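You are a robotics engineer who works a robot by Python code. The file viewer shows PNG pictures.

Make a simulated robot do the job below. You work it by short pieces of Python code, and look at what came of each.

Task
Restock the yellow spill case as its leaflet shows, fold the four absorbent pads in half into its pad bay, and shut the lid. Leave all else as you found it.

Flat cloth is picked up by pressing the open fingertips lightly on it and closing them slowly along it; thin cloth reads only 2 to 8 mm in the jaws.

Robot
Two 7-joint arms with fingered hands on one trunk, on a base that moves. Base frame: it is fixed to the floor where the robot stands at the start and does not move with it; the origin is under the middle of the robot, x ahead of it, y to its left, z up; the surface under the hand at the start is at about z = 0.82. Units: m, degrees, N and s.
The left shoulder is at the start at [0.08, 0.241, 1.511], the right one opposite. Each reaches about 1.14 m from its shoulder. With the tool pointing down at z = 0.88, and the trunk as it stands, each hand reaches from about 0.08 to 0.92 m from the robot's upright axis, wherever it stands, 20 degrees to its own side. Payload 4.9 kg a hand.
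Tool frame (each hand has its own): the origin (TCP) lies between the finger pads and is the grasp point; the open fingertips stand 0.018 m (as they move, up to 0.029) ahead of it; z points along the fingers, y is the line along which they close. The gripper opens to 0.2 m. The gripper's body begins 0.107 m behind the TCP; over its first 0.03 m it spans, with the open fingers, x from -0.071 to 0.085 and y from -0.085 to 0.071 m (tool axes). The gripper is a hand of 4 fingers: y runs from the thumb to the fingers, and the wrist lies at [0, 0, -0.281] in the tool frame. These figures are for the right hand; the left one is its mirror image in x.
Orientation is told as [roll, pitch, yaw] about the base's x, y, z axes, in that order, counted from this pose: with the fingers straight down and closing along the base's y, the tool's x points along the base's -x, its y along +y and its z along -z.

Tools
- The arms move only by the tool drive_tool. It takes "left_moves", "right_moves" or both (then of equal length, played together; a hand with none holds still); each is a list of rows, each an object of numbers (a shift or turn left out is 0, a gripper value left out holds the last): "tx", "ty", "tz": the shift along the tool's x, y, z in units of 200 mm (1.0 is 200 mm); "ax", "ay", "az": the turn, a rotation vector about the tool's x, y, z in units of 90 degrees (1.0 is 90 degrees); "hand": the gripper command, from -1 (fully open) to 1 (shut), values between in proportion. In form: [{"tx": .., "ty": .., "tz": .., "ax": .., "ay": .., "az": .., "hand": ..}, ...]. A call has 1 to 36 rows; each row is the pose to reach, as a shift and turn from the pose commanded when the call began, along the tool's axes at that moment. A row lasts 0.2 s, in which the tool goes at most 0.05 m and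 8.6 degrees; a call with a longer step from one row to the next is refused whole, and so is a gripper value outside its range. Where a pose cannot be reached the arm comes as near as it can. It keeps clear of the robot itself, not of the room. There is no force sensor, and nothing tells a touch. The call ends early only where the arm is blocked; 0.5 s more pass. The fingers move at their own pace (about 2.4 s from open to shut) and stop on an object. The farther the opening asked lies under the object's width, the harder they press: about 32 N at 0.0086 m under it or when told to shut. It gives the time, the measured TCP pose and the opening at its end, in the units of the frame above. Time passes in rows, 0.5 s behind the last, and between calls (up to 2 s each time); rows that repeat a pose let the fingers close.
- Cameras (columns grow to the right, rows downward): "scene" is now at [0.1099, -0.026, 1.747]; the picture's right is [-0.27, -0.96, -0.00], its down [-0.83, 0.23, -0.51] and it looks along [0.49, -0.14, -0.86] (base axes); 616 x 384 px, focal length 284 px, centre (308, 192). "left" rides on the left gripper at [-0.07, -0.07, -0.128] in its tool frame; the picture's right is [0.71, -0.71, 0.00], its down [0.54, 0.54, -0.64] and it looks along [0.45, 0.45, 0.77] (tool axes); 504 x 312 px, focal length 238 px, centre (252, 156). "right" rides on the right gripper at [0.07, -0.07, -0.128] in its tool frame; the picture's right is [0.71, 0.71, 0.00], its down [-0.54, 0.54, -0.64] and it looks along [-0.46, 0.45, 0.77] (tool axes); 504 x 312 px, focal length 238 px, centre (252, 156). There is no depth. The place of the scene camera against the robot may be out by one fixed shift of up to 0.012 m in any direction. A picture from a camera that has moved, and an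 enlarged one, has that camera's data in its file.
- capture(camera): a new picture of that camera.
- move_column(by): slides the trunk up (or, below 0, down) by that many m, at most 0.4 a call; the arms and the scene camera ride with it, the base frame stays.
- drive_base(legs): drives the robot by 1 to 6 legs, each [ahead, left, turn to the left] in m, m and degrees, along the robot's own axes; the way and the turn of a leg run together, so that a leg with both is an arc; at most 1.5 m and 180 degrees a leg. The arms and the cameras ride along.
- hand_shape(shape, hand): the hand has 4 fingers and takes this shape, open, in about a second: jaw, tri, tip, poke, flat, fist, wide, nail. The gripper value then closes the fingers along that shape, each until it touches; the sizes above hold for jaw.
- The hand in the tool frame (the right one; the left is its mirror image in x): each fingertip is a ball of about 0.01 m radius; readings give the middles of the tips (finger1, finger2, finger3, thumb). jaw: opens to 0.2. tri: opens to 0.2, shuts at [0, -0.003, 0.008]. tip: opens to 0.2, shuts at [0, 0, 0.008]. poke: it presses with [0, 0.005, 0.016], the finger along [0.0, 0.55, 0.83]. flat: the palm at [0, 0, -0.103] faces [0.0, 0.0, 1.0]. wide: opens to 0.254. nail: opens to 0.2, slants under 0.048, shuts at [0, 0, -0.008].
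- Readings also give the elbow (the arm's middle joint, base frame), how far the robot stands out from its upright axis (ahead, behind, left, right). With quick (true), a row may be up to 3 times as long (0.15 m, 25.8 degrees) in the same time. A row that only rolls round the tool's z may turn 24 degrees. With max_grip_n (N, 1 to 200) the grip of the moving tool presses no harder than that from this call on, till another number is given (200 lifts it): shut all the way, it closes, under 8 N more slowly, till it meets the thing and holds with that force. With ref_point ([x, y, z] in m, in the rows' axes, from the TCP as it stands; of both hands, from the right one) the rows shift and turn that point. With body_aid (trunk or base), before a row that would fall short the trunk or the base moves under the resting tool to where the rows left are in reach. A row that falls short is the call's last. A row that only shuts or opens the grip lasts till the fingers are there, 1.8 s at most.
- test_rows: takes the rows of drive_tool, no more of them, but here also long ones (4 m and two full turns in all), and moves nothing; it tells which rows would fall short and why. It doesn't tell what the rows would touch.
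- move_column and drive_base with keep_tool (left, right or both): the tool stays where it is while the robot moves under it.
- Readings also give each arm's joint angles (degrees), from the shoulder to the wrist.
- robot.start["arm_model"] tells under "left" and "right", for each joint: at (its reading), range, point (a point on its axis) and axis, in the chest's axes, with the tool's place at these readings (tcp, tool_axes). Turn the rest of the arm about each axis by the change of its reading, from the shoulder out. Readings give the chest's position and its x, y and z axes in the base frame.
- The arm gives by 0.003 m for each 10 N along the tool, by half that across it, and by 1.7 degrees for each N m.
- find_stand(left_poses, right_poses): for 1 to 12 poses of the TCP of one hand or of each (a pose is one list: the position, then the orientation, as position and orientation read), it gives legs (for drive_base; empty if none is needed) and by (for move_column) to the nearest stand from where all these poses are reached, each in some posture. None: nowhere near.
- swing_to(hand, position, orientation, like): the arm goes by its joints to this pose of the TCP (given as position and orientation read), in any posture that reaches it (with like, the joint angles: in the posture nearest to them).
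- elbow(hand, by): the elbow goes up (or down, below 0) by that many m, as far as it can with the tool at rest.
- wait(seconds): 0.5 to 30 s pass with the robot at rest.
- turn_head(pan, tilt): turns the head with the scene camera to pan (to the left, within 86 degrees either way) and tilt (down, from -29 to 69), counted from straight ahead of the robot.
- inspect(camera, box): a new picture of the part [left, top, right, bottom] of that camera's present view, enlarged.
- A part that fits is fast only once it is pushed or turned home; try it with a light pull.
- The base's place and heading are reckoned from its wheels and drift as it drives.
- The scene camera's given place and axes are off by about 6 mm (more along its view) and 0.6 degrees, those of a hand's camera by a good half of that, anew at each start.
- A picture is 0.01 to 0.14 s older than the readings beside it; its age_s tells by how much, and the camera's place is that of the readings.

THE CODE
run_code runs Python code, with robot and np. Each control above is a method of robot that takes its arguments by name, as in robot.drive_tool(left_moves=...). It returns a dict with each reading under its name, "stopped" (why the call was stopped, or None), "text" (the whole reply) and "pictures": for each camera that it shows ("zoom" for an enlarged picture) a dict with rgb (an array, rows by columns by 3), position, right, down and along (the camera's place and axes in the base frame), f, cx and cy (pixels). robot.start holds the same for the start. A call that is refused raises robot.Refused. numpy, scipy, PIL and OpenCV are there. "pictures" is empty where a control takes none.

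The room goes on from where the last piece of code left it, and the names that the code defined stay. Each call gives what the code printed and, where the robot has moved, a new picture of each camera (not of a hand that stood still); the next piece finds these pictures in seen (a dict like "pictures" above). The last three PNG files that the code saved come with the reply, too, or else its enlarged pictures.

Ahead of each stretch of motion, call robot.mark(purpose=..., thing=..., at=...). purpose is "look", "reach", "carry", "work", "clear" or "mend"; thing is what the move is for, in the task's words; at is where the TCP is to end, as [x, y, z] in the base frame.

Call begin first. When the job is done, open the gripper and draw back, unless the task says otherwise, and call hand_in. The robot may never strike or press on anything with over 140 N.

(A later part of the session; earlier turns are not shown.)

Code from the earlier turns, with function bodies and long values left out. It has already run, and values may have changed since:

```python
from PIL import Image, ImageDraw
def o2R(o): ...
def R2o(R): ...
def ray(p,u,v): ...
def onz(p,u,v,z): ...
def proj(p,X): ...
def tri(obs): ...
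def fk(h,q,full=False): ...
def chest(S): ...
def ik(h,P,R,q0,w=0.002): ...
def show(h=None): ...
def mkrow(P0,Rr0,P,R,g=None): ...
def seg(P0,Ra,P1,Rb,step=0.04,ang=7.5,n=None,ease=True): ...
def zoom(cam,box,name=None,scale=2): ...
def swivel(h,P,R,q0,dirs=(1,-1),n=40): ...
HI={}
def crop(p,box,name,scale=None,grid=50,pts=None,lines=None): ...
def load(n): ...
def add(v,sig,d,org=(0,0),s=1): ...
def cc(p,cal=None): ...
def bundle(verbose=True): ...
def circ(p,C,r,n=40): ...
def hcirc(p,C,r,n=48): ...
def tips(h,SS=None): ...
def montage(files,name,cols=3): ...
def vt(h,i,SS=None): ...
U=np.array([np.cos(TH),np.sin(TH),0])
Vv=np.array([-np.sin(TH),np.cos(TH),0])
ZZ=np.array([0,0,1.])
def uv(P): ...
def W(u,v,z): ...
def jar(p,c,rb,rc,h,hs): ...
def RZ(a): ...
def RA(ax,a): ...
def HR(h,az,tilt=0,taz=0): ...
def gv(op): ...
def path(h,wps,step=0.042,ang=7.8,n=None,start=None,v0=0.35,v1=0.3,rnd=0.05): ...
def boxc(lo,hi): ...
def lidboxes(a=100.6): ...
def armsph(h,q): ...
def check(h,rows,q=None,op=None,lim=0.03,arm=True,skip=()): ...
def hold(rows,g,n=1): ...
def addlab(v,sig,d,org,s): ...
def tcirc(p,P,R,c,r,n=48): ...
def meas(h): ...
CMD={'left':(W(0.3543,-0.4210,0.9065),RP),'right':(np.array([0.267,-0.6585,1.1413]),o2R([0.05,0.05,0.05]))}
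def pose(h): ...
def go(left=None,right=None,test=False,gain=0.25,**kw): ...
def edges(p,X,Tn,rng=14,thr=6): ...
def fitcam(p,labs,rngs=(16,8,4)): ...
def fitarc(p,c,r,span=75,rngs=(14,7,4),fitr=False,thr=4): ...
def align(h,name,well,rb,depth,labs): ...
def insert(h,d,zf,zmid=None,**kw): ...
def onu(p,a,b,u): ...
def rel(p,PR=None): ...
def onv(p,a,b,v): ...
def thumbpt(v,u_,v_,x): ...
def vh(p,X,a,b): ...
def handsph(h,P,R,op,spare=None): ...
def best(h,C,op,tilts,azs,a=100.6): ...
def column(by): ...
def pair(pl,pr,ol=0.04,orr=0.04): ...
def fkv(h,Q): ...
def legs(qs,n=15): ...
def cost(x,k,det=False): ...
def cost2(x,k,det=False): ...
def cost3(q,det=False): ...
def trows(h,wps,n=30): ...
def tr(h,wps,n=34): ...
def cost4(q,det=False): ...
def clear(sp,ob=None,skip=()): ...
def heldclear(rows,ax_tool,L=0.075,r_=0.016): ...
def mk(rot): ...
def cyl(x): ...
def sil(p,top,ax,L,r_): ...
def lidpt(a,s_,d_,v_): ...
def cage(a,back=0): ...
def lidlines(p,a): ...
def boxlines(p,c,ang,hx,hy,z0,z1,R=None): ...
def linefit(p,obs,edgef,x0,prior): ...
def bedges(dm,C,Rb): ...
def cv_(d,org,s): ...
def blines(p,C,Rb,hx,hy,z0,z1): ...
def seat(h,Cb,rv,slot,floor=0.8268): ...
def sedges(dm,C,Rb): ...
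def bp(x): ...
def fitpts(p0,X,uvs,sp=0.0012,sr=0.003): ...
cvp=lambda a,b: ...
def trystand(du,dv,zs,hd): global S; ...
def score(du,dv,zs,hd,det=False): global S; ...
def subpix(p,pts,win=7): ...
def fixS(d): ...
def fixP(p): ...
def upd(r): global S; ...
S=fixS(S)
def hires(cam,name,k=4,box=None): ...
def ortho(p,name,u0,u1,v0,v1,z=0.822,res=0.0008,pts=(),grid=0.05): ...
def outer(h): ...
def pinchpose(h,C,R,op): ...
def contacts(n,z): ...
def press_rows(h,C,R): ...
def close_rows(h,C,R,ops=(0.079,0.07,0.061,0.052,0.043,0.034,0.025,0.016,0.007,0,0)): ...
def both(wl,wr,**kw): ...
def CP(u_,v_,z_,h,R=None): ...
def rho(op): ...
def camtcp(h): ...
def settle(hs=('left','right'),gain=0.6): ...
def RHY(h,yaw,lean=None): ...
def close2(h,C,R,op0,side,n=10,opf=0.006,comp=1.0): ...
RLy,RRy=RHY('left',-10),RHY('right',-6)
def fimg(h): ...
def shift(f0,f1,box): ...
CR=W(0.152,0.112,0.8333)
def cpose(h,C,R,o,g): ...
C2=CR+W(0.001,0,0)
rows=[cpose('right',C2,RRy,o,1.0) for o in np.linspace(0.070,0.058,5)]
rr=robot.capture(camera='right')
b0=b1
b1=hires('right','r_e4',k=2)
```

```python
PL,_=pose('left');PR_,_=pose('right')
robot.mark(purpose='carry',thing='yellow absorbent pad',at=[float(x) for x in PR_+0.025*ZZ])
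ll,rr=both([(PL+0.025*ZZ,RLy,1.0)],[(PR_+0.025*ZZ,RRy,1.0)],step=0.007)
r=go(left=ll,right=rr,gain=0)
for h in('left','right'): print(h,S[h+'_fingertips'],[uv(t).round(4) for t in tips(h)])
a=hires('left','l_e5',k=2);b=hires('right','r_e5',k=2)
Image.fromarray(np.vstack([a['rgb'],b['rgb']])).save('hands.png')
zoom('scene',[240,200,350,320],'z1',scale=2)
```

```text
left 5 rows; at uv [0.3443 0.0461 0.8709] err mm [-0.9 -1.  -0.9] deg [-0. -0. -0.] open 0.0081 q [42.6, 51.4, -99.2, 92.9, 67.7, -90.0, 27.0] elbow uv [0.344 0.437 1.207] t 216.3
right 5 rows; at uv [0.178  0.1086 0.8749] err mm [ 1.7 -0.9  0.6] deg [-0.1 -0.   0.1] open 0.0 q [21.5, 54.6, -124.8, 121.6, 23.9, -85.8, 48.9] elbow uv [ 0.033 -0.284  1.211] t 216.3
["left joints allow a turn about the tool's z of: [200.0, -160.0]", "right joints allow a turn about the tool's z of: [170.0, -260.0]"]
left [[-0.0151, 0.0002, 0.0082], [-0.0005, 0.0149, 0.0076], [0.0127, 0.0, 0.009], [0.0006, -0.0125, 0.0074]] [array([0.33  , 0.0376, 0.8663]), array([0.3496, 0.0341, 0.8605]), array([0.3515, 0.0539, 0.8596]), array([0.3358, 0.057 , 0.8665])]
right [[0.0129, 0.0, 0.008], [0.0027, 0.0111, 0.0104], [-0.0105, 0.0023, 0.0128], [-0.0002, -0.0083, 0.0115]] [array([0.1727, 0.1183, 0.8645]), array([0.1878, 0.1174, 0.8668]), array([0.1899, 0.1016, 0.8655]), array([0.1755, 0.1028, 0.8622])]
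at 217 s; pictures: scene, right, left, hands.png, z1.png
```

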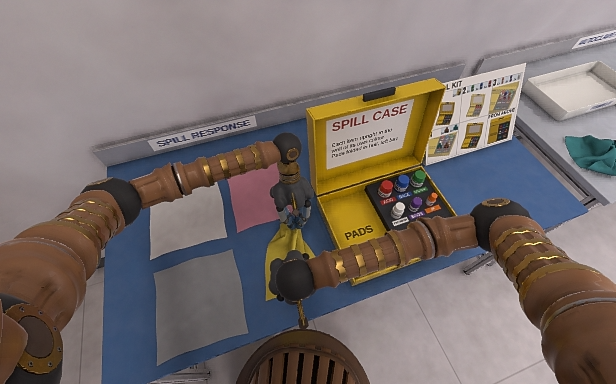

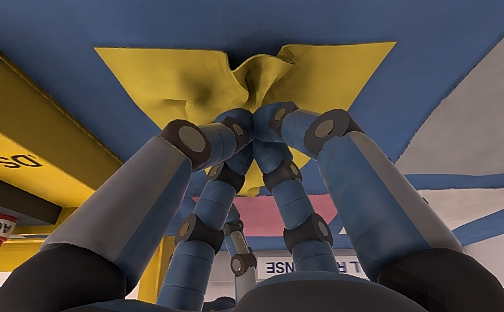

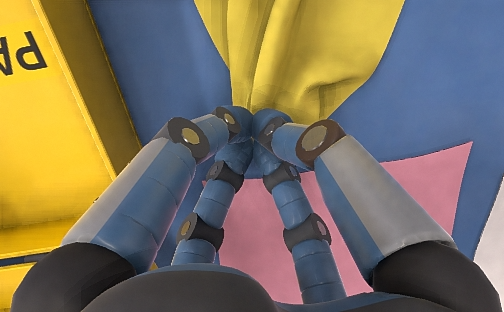

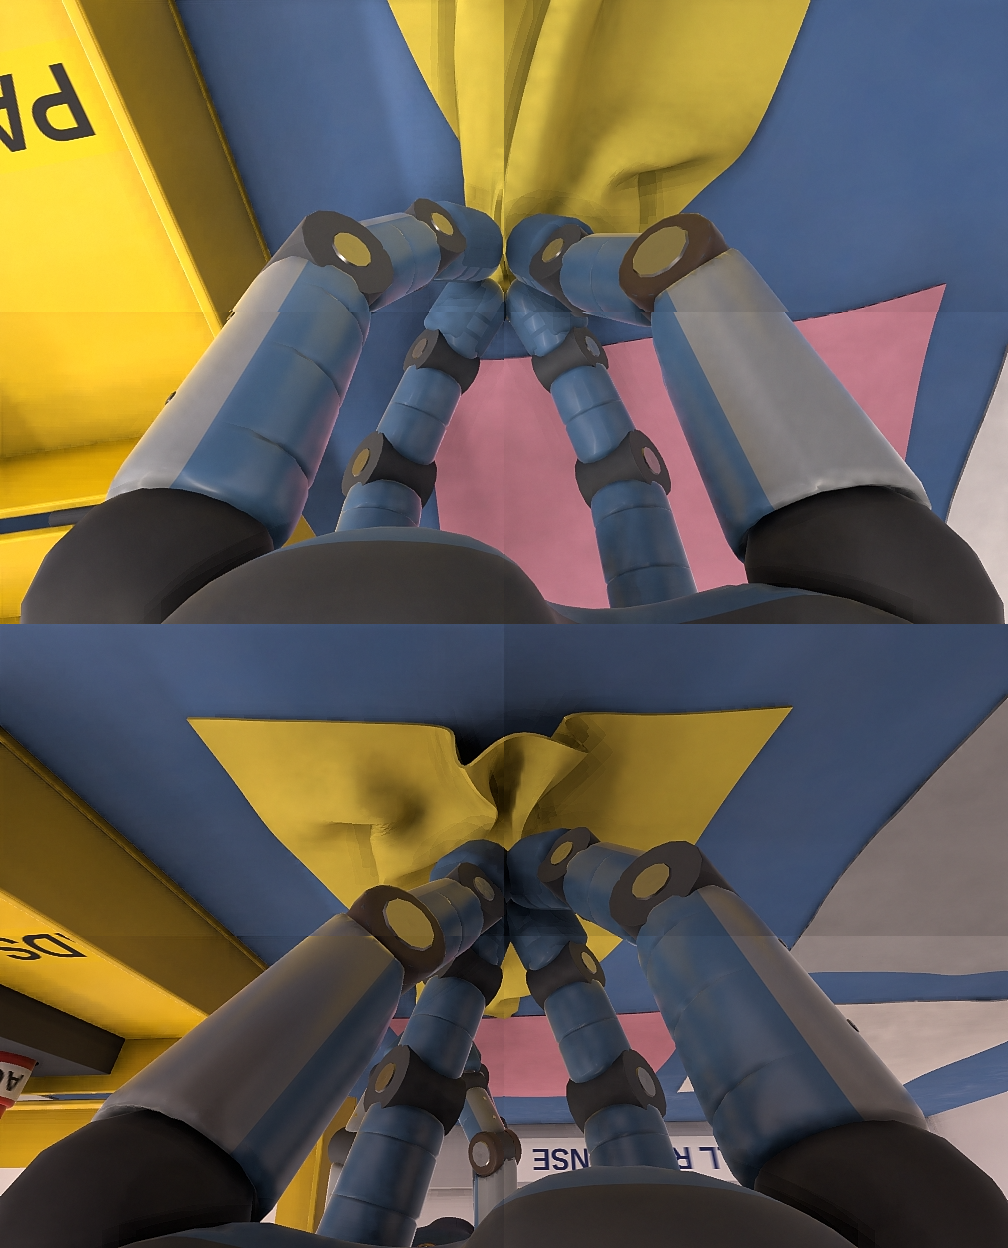

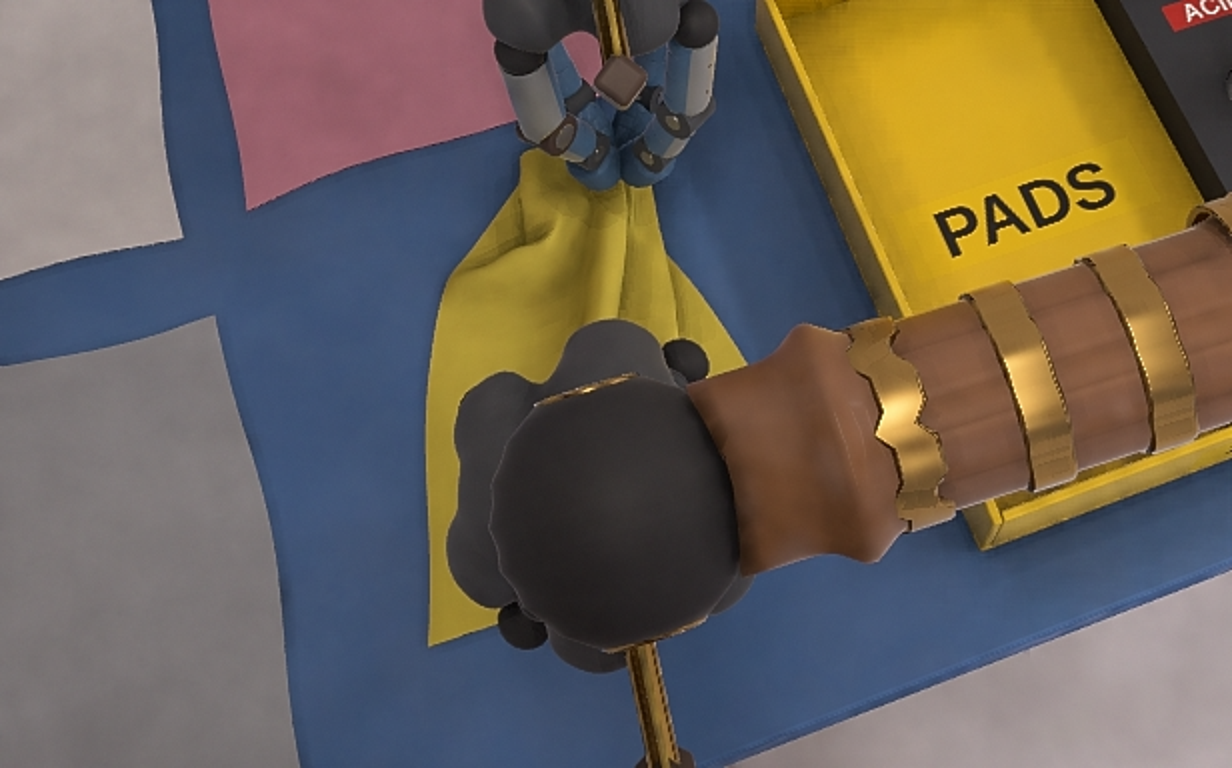

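```python
b=hires('right','r_f0',k=4)
_=ortho(rel(b,meas('right')),'or',0.09,0.32,-0.05,0.27,res=0.0003,pts=[(0.157,0.220),(0.135,-0.010)])
Image.fromarray(b['rgb']).crop((300,100,1700,900)).save('rh.png')
s=hires('scene','s_f0',box=[240,200,350,320])
_=ortho(cc(s),'or2',0.05,0.45,-0.1,0.3,res=0.0005)
```

```text
at 217 s; pictures: or.png, rh.png, or2.png
```

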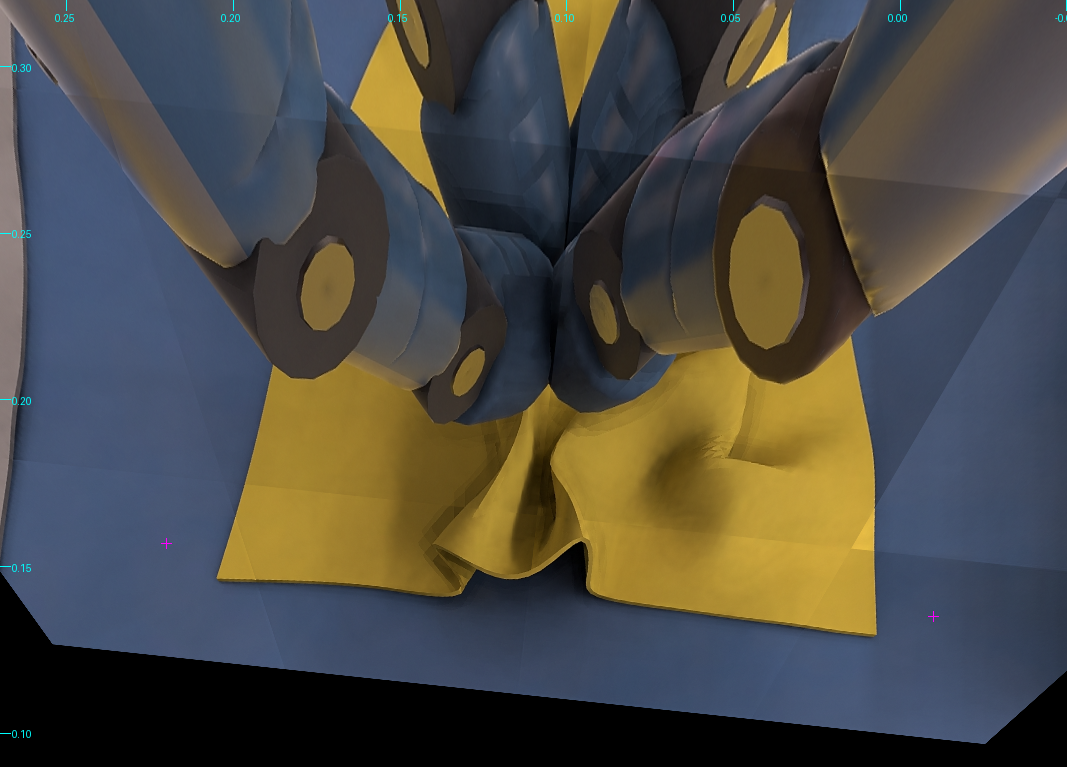

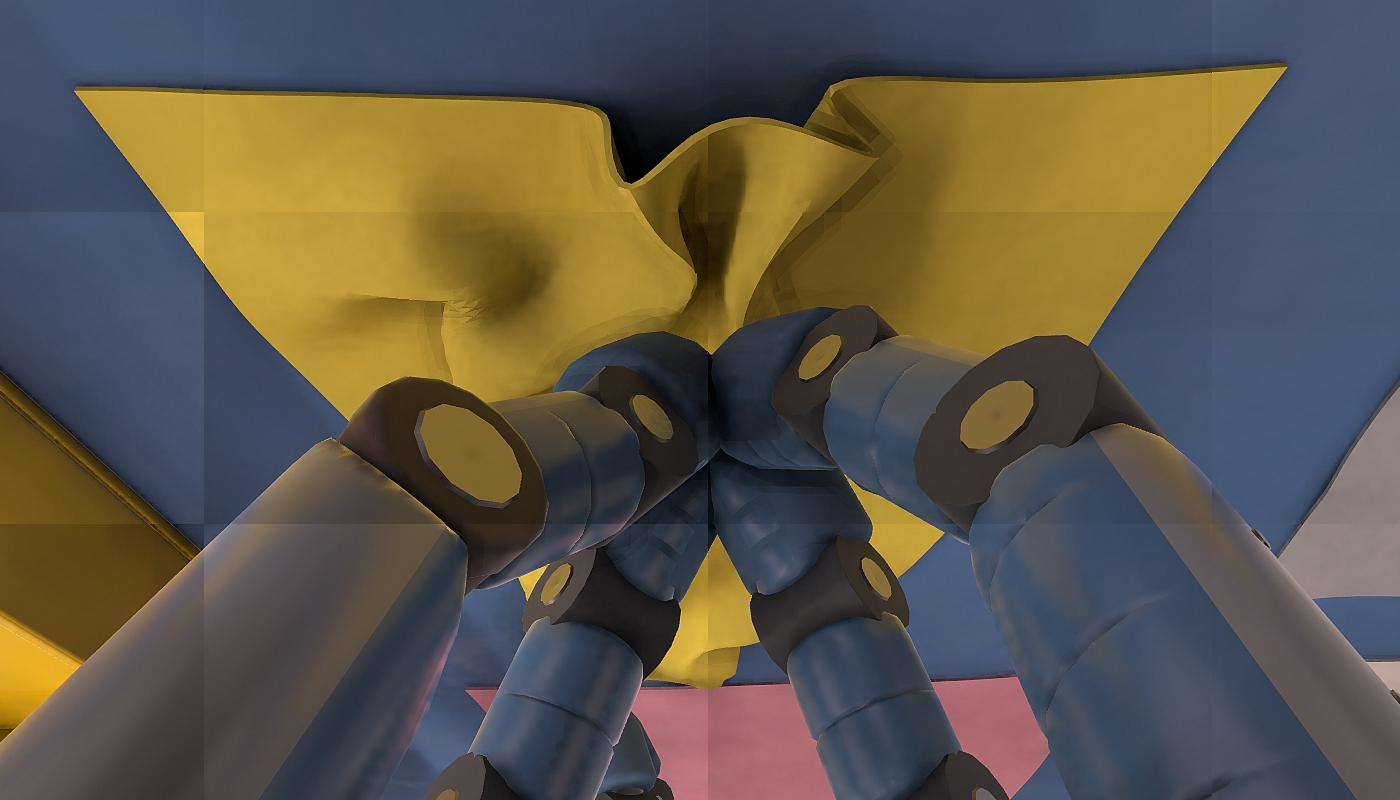

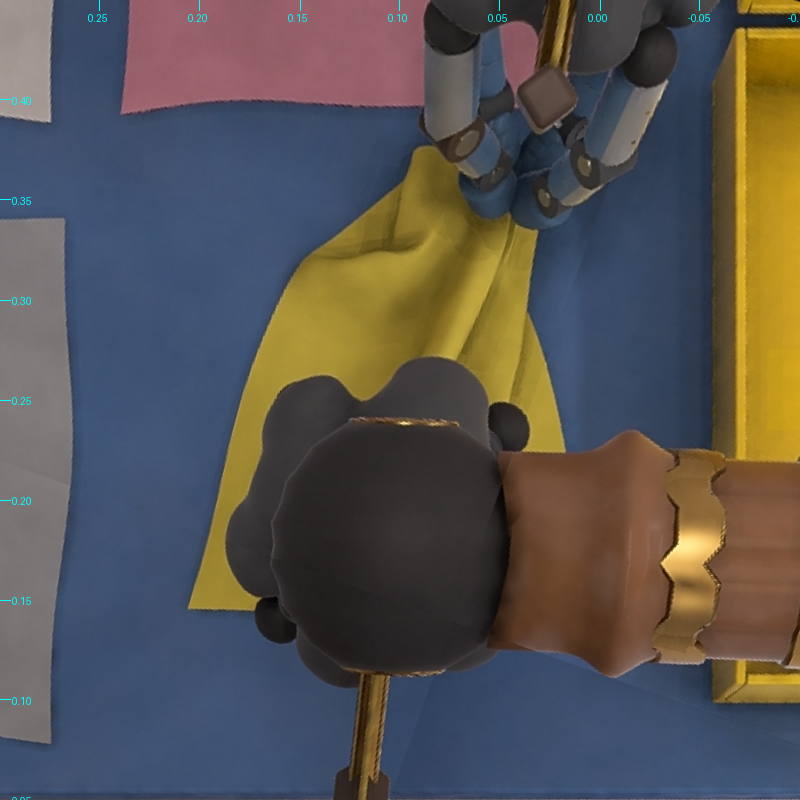

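```python
def inner(h): return -outer(h)
def sp2op(s): return 2*(s/1.41421-0.0095)
def op2sp(o): return rho(o)*1.41421
def ipose(h,C,R,op): return np.array(C)-R@(inner(h)*rho(op)*0.7071+[0,0,0.008])
def itips(h):
    T=tips(h);return T[[1,2]] if h=='right' else T[[0,3]]
RRu=RHY('right',-5,-2.5);RLu=RHY('left',-10,-2.5)
o0=sp2op(0.08);C0=W(0.163,0.110,0.8305)
wr=[(pose('right')[0]+0.012*ZZ-0.01*U,None,gv(0.02)),(ipose('right',C0+0.03*ZZ,RRu,o0),RRu,gv(o0)),(ipose('right',C0+0.008*ZZ,RRu,o0),RRu,gv(o0))]
wl=[(pose('left')[0]+0.02*ZZ,None,gv(0.02)),(W(0.40,0.07,0.95),RLu,gv(0.12))]
ll,rr=both(wl,wr,step=0.03,rnd=0.012)
check('left',ll);check('right',rr);pair(ll,rr,0.12,o0)
go(left=ll,right=rr,test=True)
print(o0,uv(rr[-1][0]))
```

```text
left 8 rows; close: {} ik err 0.0 q [  49.   58. -102.  110.   54.  -91.   37.] elbow [0.37 0.49 1.24]
right 8 rows; close: {'table': (0.009, 7)} ik err 0.0 q [  23.   53. -121.  116.   46.  -84.   39.] elbow [ 0.03 -0.28  1.2 ]
arms apart (0.07, 0)
8 rows: every row is in reach
left fingertips at the last pose, as now bent (base frame): [[0.373, 0.122, 0.939], [0.389, 0.123, 0.94], [0.389, 0.138, 0.939], [0.374, 0.138, 0.939]]
right fingertips at the last pose, as now bent (base frame): [[0.093, 0.139, 0.841], [0.109, 0.139, 0.838], [0.112, 0.124, 0.837], [0.097, 0.123, 0.839]]
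0.0941373699804131 [0.1235 0.1135 0.8482]
at 217 s; pictures: scene
```

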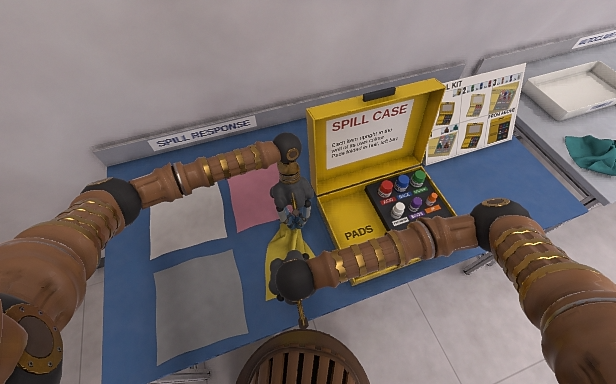

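```python
robot.mark(purpose='mend',thing='yellow absorbent pad',at=[float(x) for x in ipose('right',C0,RRu,o0)])
r=go(left=ll,right=rr,gain=0)
settle()
print([uv(t).round(4) for t in tips('right')])
b0=hires('right','r_g0',k=2)
rr=path('right',[(ipose('right',C0,RRu,o0),RRu,gv(o0))],step=0.005)
r=go(right=rr,gain=0)
def rep(h): print(h,'open',S[h+'_opening'],S[h+'_fingertips'],'\n  inner',[uv(t).round(4) for t in itips(h)],'cam-cmd',(uv(camtcp(h)-CMD[h][0])*1000).round(1))
rep('right')
b1=hires('right','r_g1',k=2);a=hires('left','l_g1',k=2)
Image.fromarray(np.vstack([a['rgb'],b1['rgb']])).save('hands.png')
s=hires('scene','s_g1',box=[230,200,350,330])
_=ortho(cc(s),'or2',0.05,0.45,-0.1,0.3,res=0.0005,pts=[(0.147,0.205),(0.130,0.008)])
```

```text
left 8 rows; at uv [0.4008 0.07   0.9494] err mm [ 0.8  0.  -0.6] deg [-0.2 -0.1 -0. ] open 0.0709 q [49.8, 58.3, -102.4, 111.0, 53.4, -90.5, 36.9] elbow uv [0.365 0.489 1.249] t 219.1
right 8 rows; at uv [0.1261 0.1151 0.8493] err mm [2.6 1.7 1.1] deg [ 0.2 -0.2 -0.1] open 0.0845 q [22.1, 52.8, -120.6, 115.5, 45.7, -84.0, 39.0] elbow uv [ 0.028 -0.283  1.207] t 219.1
["left joints allow a turn about the tool's z of: [230.0, -170.0]", "right joints allow a turn about the tool's z of: [180.0, -240.0]"]
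left cam-cmd [ 0.9  0.6 -1.2] read-cmd [ 0.8  0.  -0.6]
right cam-cmd [ 1.8 -0.6  1. ] read-cmd [2.6 1.7 1.1]
[array([0.0924, 0.1551, 0.8421]), array([0.1649, 0.149 , 0.8384]), array([0.1587, 0.075 , 0.8386]), array([0.0856, 0.0811, 0.8428])]
right 3 rows; at uv [0.1243 0.1134 0.8419] err mm [ 0.8 -0.1  1.7] deg [ 0.2 -0.4 -0.1] open 0.094 q [22.2, 52.5, -121.3, 114.9, 44.9, -83.2, 38.9] elbow uv [ 0.027 -0.28   1.205] t 220.4
["right joints allow a turn about the tool's z of: [180.0, -240.0]"]
right open 0.094 [[0.0571, -0.0004, 0.0078], [-0.0001, 0.0565, 0.0083], [-0.057, 0.0002, 0.0083], [-0.0004, -0.0567, 0.0073]] 
  inner [array([0.1674, 0.1496, 0.8323]), array([0.1607, 0.0699, 0.832 ])] cam-cmd [-0.5 -1.6  2.6]
at 220 s; pictures: scene, right, left, hands.png, or2.png
```

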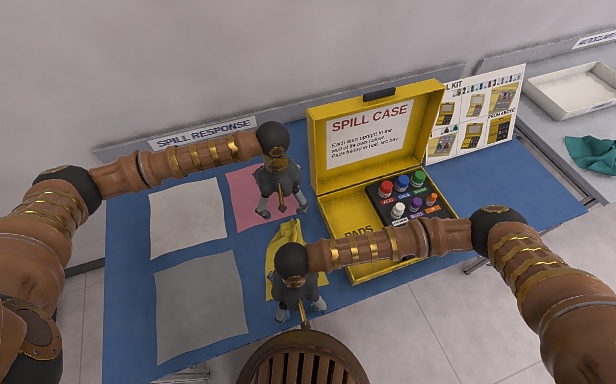

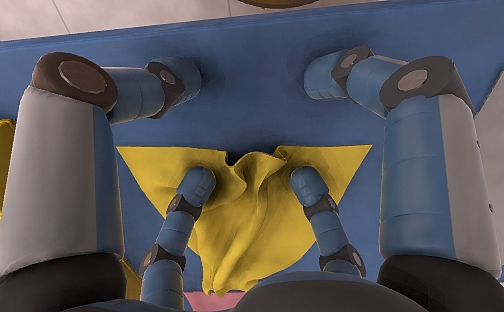

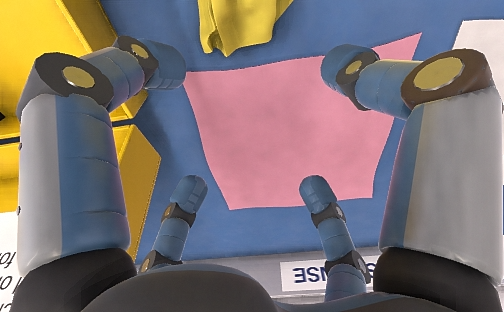

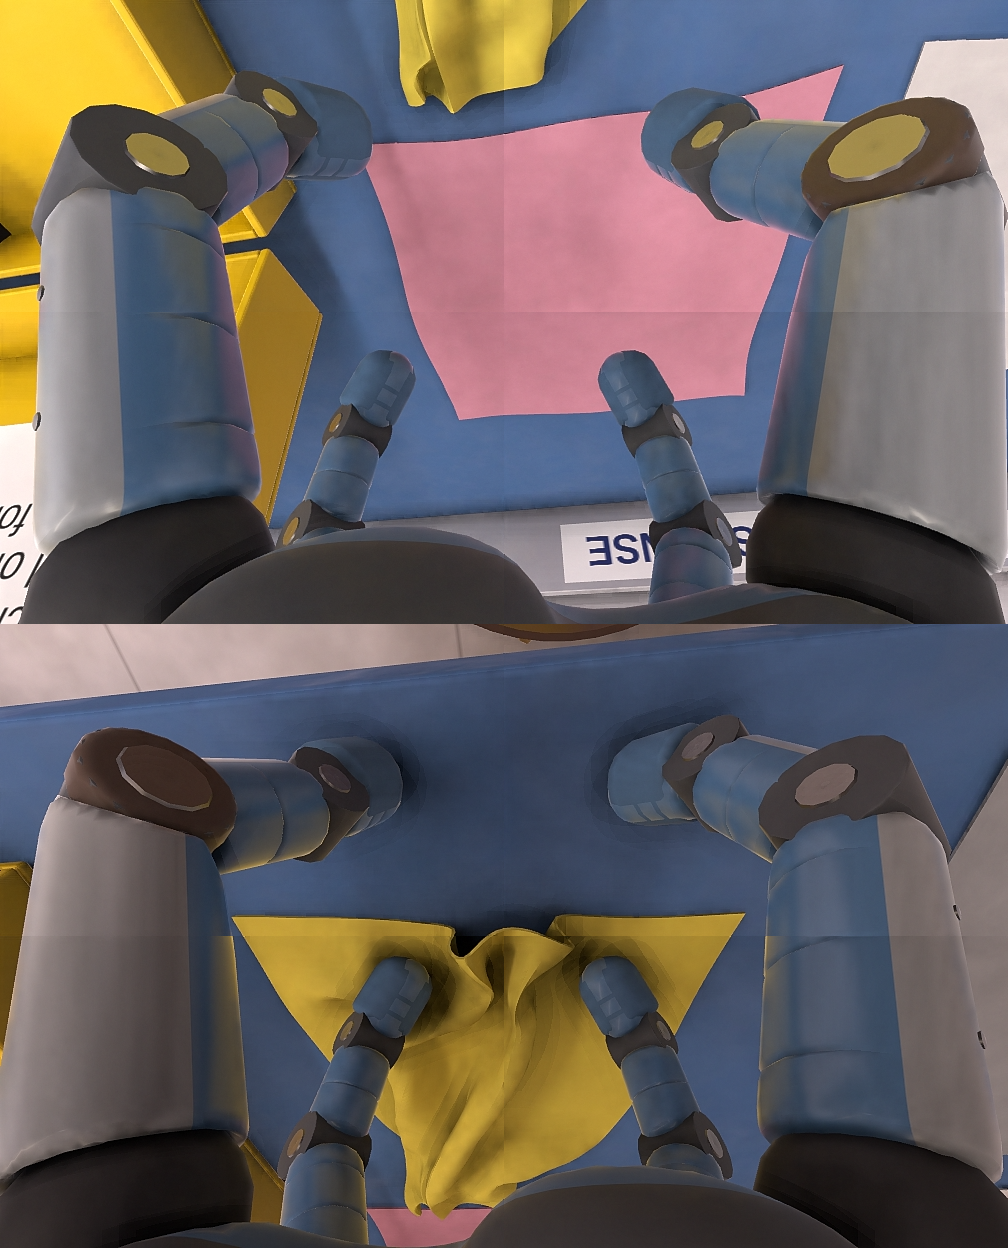

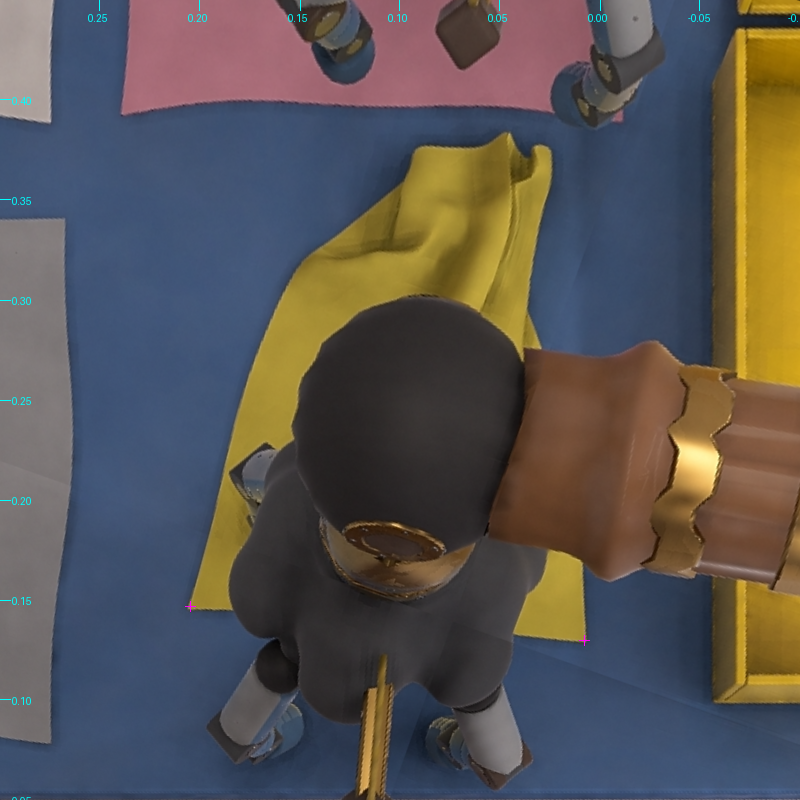

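```python
o1=sp2op(0.128)
robot.mark(purpose='mend',thing='yellow absorbent pad',at=[float(x) for x in ipose('right',C0,RRu,o1)])
rows=[(ipose('right',C0,RRu,o),RRu,gv(o)) for o in np.linspace(o0,o1,9)[1:]]
r=go(right=rows,gain=0)
rep('right')
b1=hires('right','r_g2',k=2)
Image.fromarray(np.vstack([HI['r_g1']['rgb'],b1['rgb']])).save('hands.png')
_=ortho(rel(b1,meas('right')),'or',0.09,0.32,-0.05,0.27,res=0.0003,pts=[(0.147,0.205),(0.130,0.008)])
```

```text
right 8 rows; at uv [0.0983 0.1148 0.8418] err mm [-1.4 -0.7  0.5] deg [ 0.4 -0.3 -0.2] open 0.158 q [23.5, 51.9, -123.9, 117.6, 43.0, -84.0, 41.2] elbow uv [ 0.016 -0.284  1.196] t 222.5
["right joints allow a turn about the tool's z of: [170.0, -250.0]"]
right open 0.158 [[0.089, 0.0004, 0.0093], [0.0, 0.0901, 0.0075], [-0.0987, -0.0005, 0.0067], [0.0003, -0.0902, 0.0085]] 
  inner [array([0.1672, 0.1726, 0.8323]), array([0.1608, 0.0388, 0.832 ])] cam-cmd [-1.7 -1.9  0.1]
at 223 s; pictures: scene, right, hands.png, or.png
```

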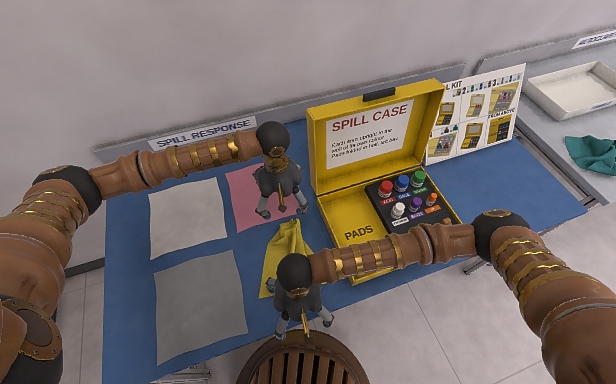

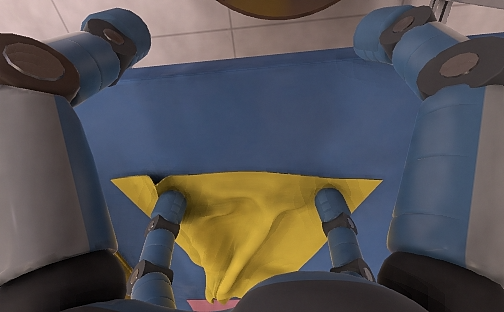

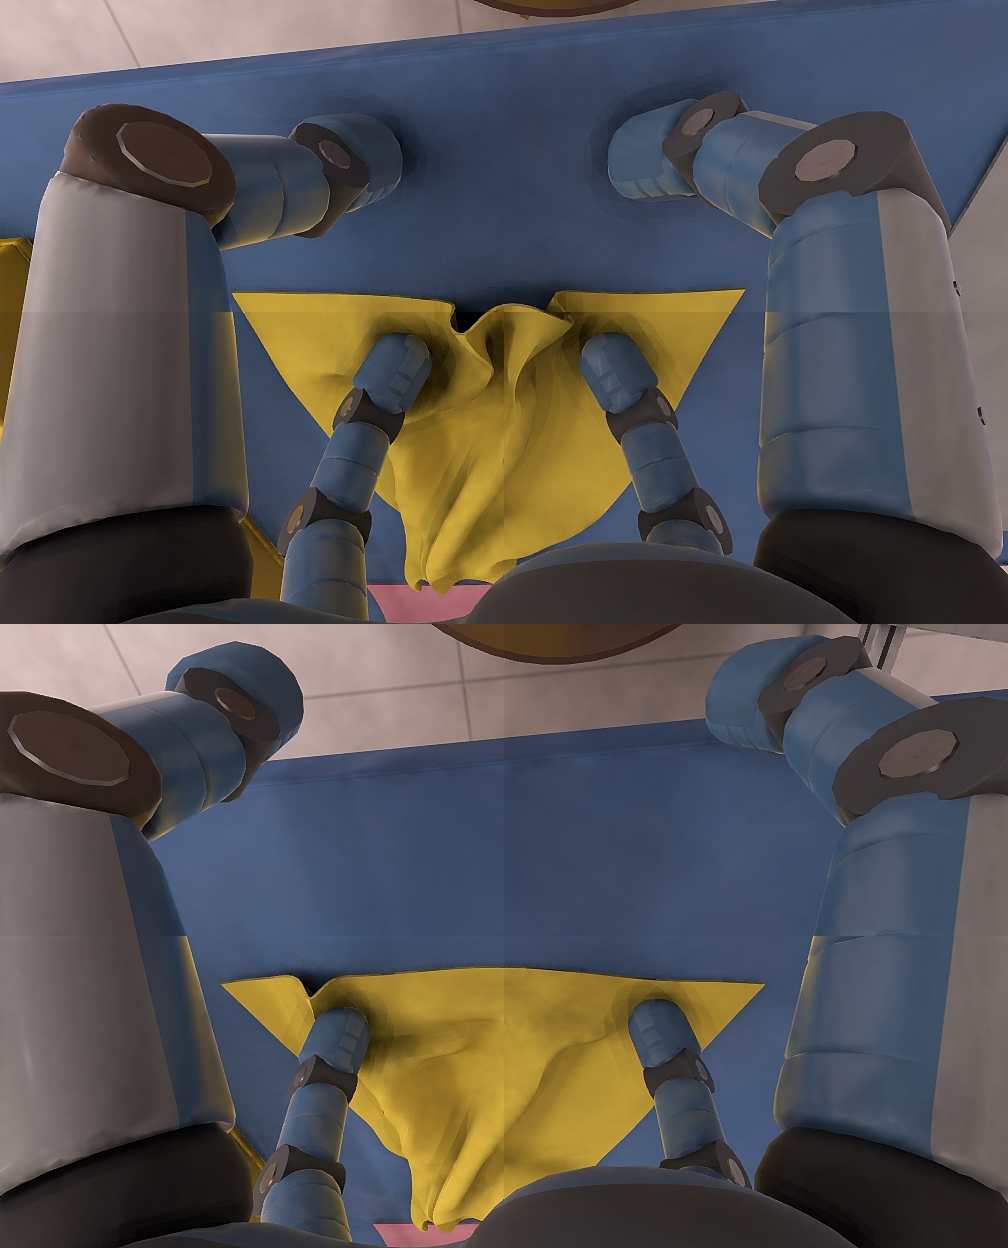

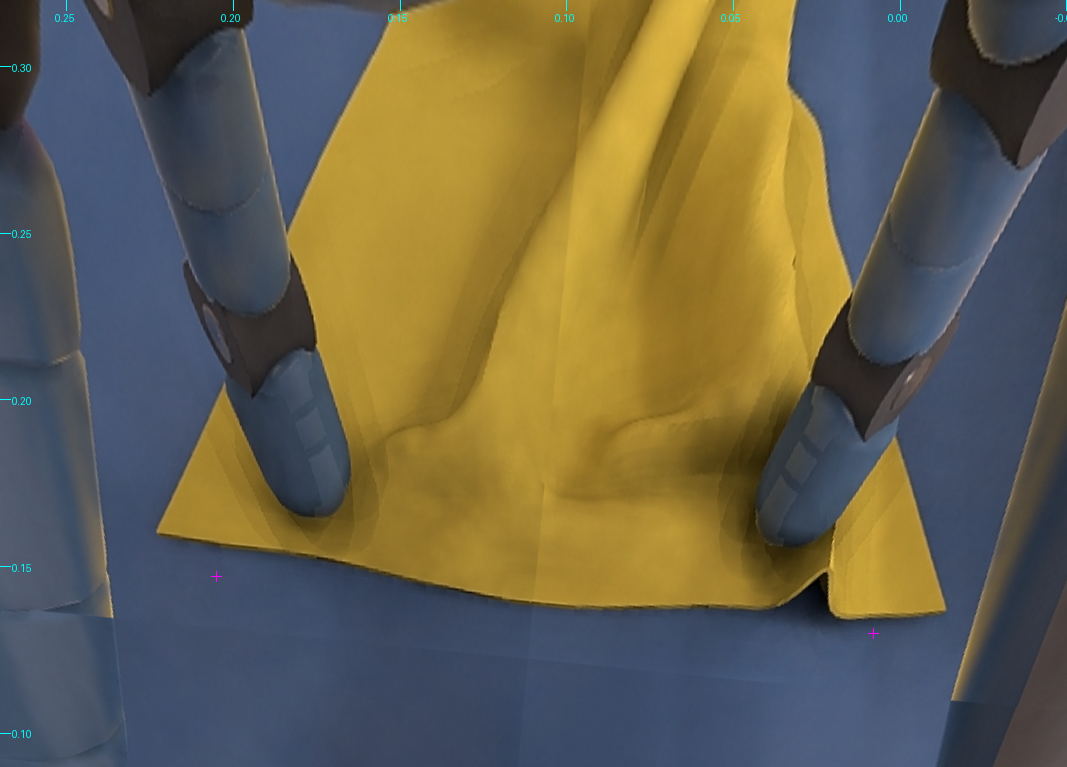

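```python
s0=0.11;o0=sp2op(s0);C0=W(0.1715,0.096,0.8313)
SIDE=-(np.cos(np.radians(-5))*Vv-np.sin(np.radians(-5))*U)
def gpose(h,C,R,s0,side,o):
    return ipose(h,np.array(C)+side*(s0-op2sp(o))/2,R,o)
robot.mark(purpose='mend',thing='yellow absorbent pad',at=[float(x) for x in gpose('right',C0,RRu,s0,SIDE,0.01)])
Pn=pose('right')[0]
rr=[(Pn+0.006*ZZ,RRu,gv(o1)),(Pn+0.013*ZZ,RRu,gv(o1))]
rr+=[(Pn+0.014*ZZ+(ipose('right',C0,RRu,o0)-Pn)*t,RRu,gv(o0)) for t in (0.25,0.5,0.75,1,1,1)]
r=go(right=rr,gain=0);rep('right')
```

```text
right 8 rows; at uv [0.1179 0.1005 0.8555] err mm [ 0.8 -0.3 -0.2] deg [ 0.1 -0.1 -0.1] open 0.1357 q [24.2, 54.2, -122.2, 117.9, 45.7, -83.8, 39.5] elbow uv [ 0.022 -0.295  1.21 ] t 224.8
["right joints allow a turn about the tool's z of: [180.0, -240.0]"]
right open 0.1357 [[0.0778, -0.0005, 0.0092], [0.0, 0.0772, 0.0087], [-0.0771, 0.0, 0.0087], [0.0002, -0.0784, 0.0082]] 
  inner [array([0.1767, 0.1501, 0.8447]), array([0.167 , 0.0414, 0.8444])] cam-cmd [ 0.  -1.4 -1.2]
at 225 s; pictures: scene, right
```

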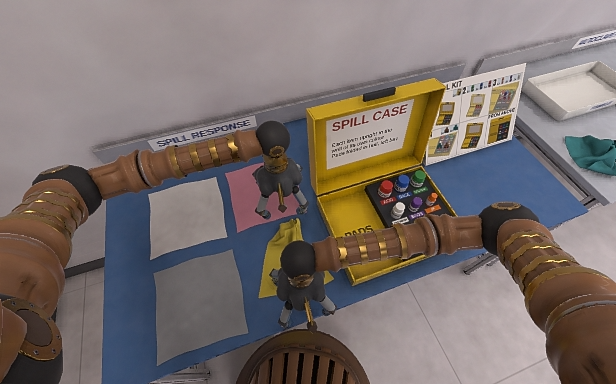

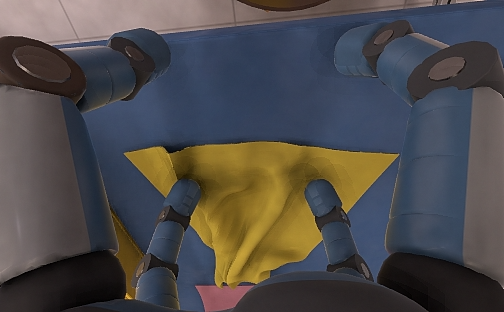

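```python
C0=W(0.1715,0.096,0.8318)
rr=path('right',[(ipose('right',C0,RRu,o0),RRu,gv(o0))],step=0.007)
rr+=[(gpose('right',C0,RRu,s0,SIDE,o),RRu,gv(o)) for o in np.linspace(o0,o0-0.048,13)[1:]]
r=go(right=rr,gain=0);print('asked',o0-0.048);rep('right')
b1=hires('right','r_g3',k=4,box=[126,100,378,256])
Image.fromarray(b1['rgb']).save('rh.png');print(b1['rgb'].shape)
```

```text
right 16 rows; at uv [0.1339 0.0814 0.8411] err mm [ 1.4 -1.  -0.4] deg [ 0.3 -0.2 -0.2] open 0.0881 q [25.6, 54.8, -122.5, 115.4, 46.2, -81.5, 36.4] elbow uv [ 0.019 -0.301  1.216] t 228.5
["right joints allow a turn about the tool's z of: [180.0, -240.0]"]
asked 0.08856388372306802
right open 0.0881 [[0.0516, -0.0003, 0.0069], [0.0006, 0.0522, 0.0072], [-0.0514, 0.0004, 0.0088], [0.0001, -0.0541, 0.0082]] 
  inner [array([0.1733, 0.1153, 0.8326]), array([0.1668, 0.0423, 0.8307])] cam-cmd [ 0.8 -1.5  0.7]
(1248, 2016, 3)
at 228 s; pictures: scene, right
```

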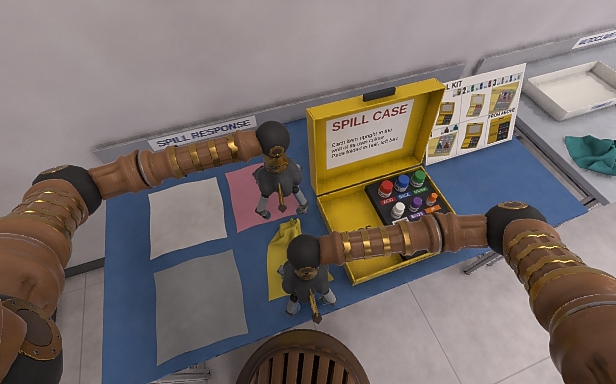

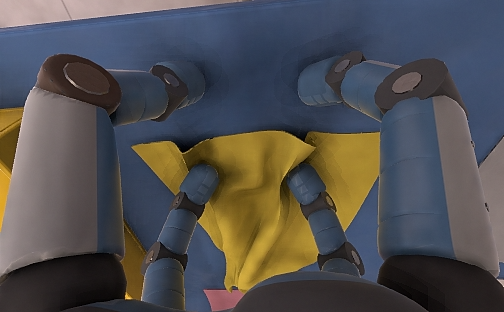

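View /workdir/runs/start0/rh.png

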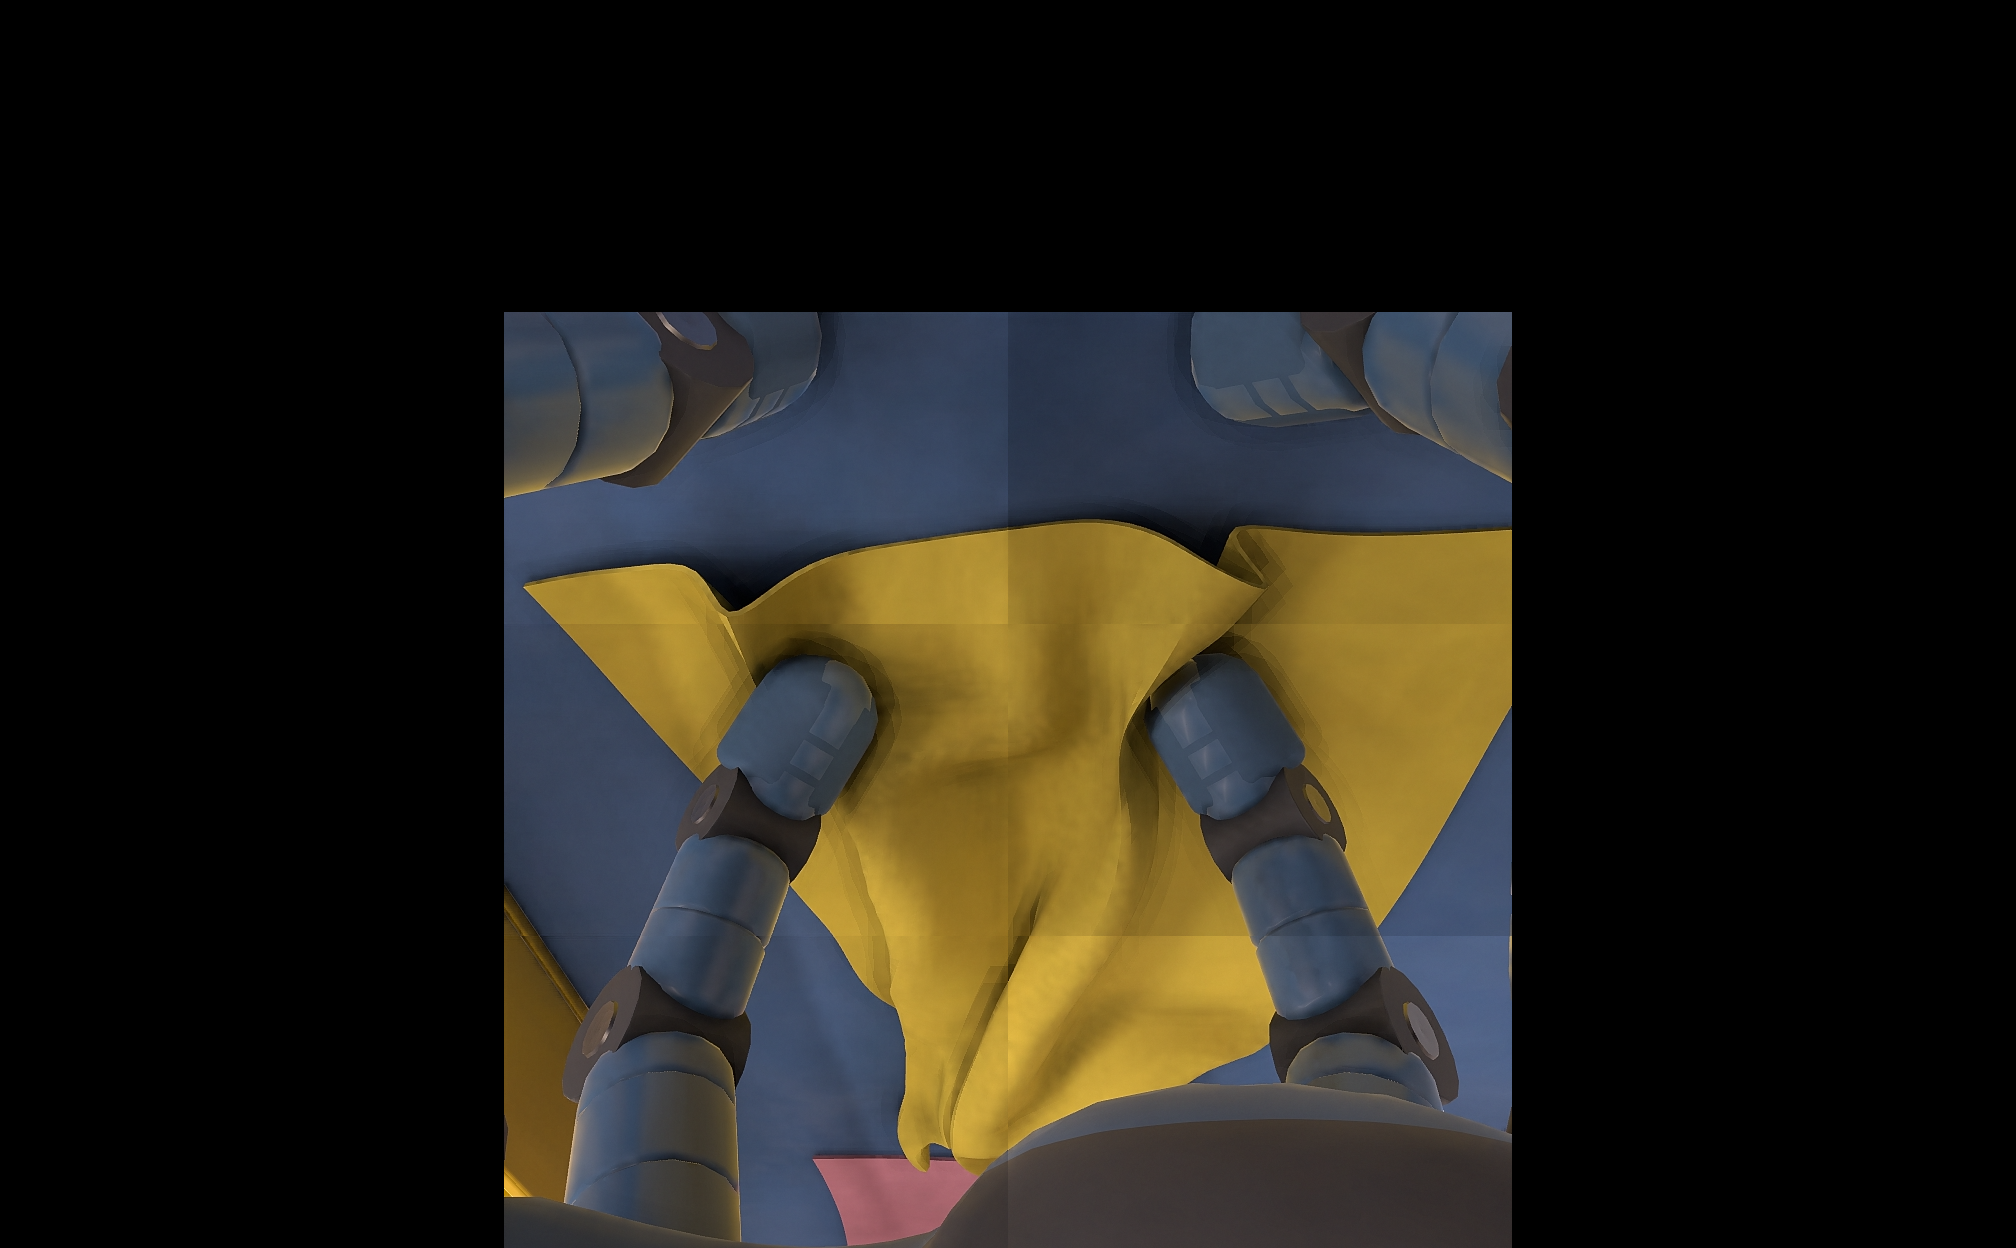

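```python
b1=hires('right','r_g3',k=4)
Image.fromarray(b1['rgb']).crop((480,420,1560,1200)).save('rh2.png')
_=ortho(rel(b1,meas('right')),'or',0.09,0.32,-0.05,0.27,res=0.0003,pts=[(0.160,0.222),(0.137,-0.013)])
```

```text
at 228 s; pictures: rh2.png, or.png
```

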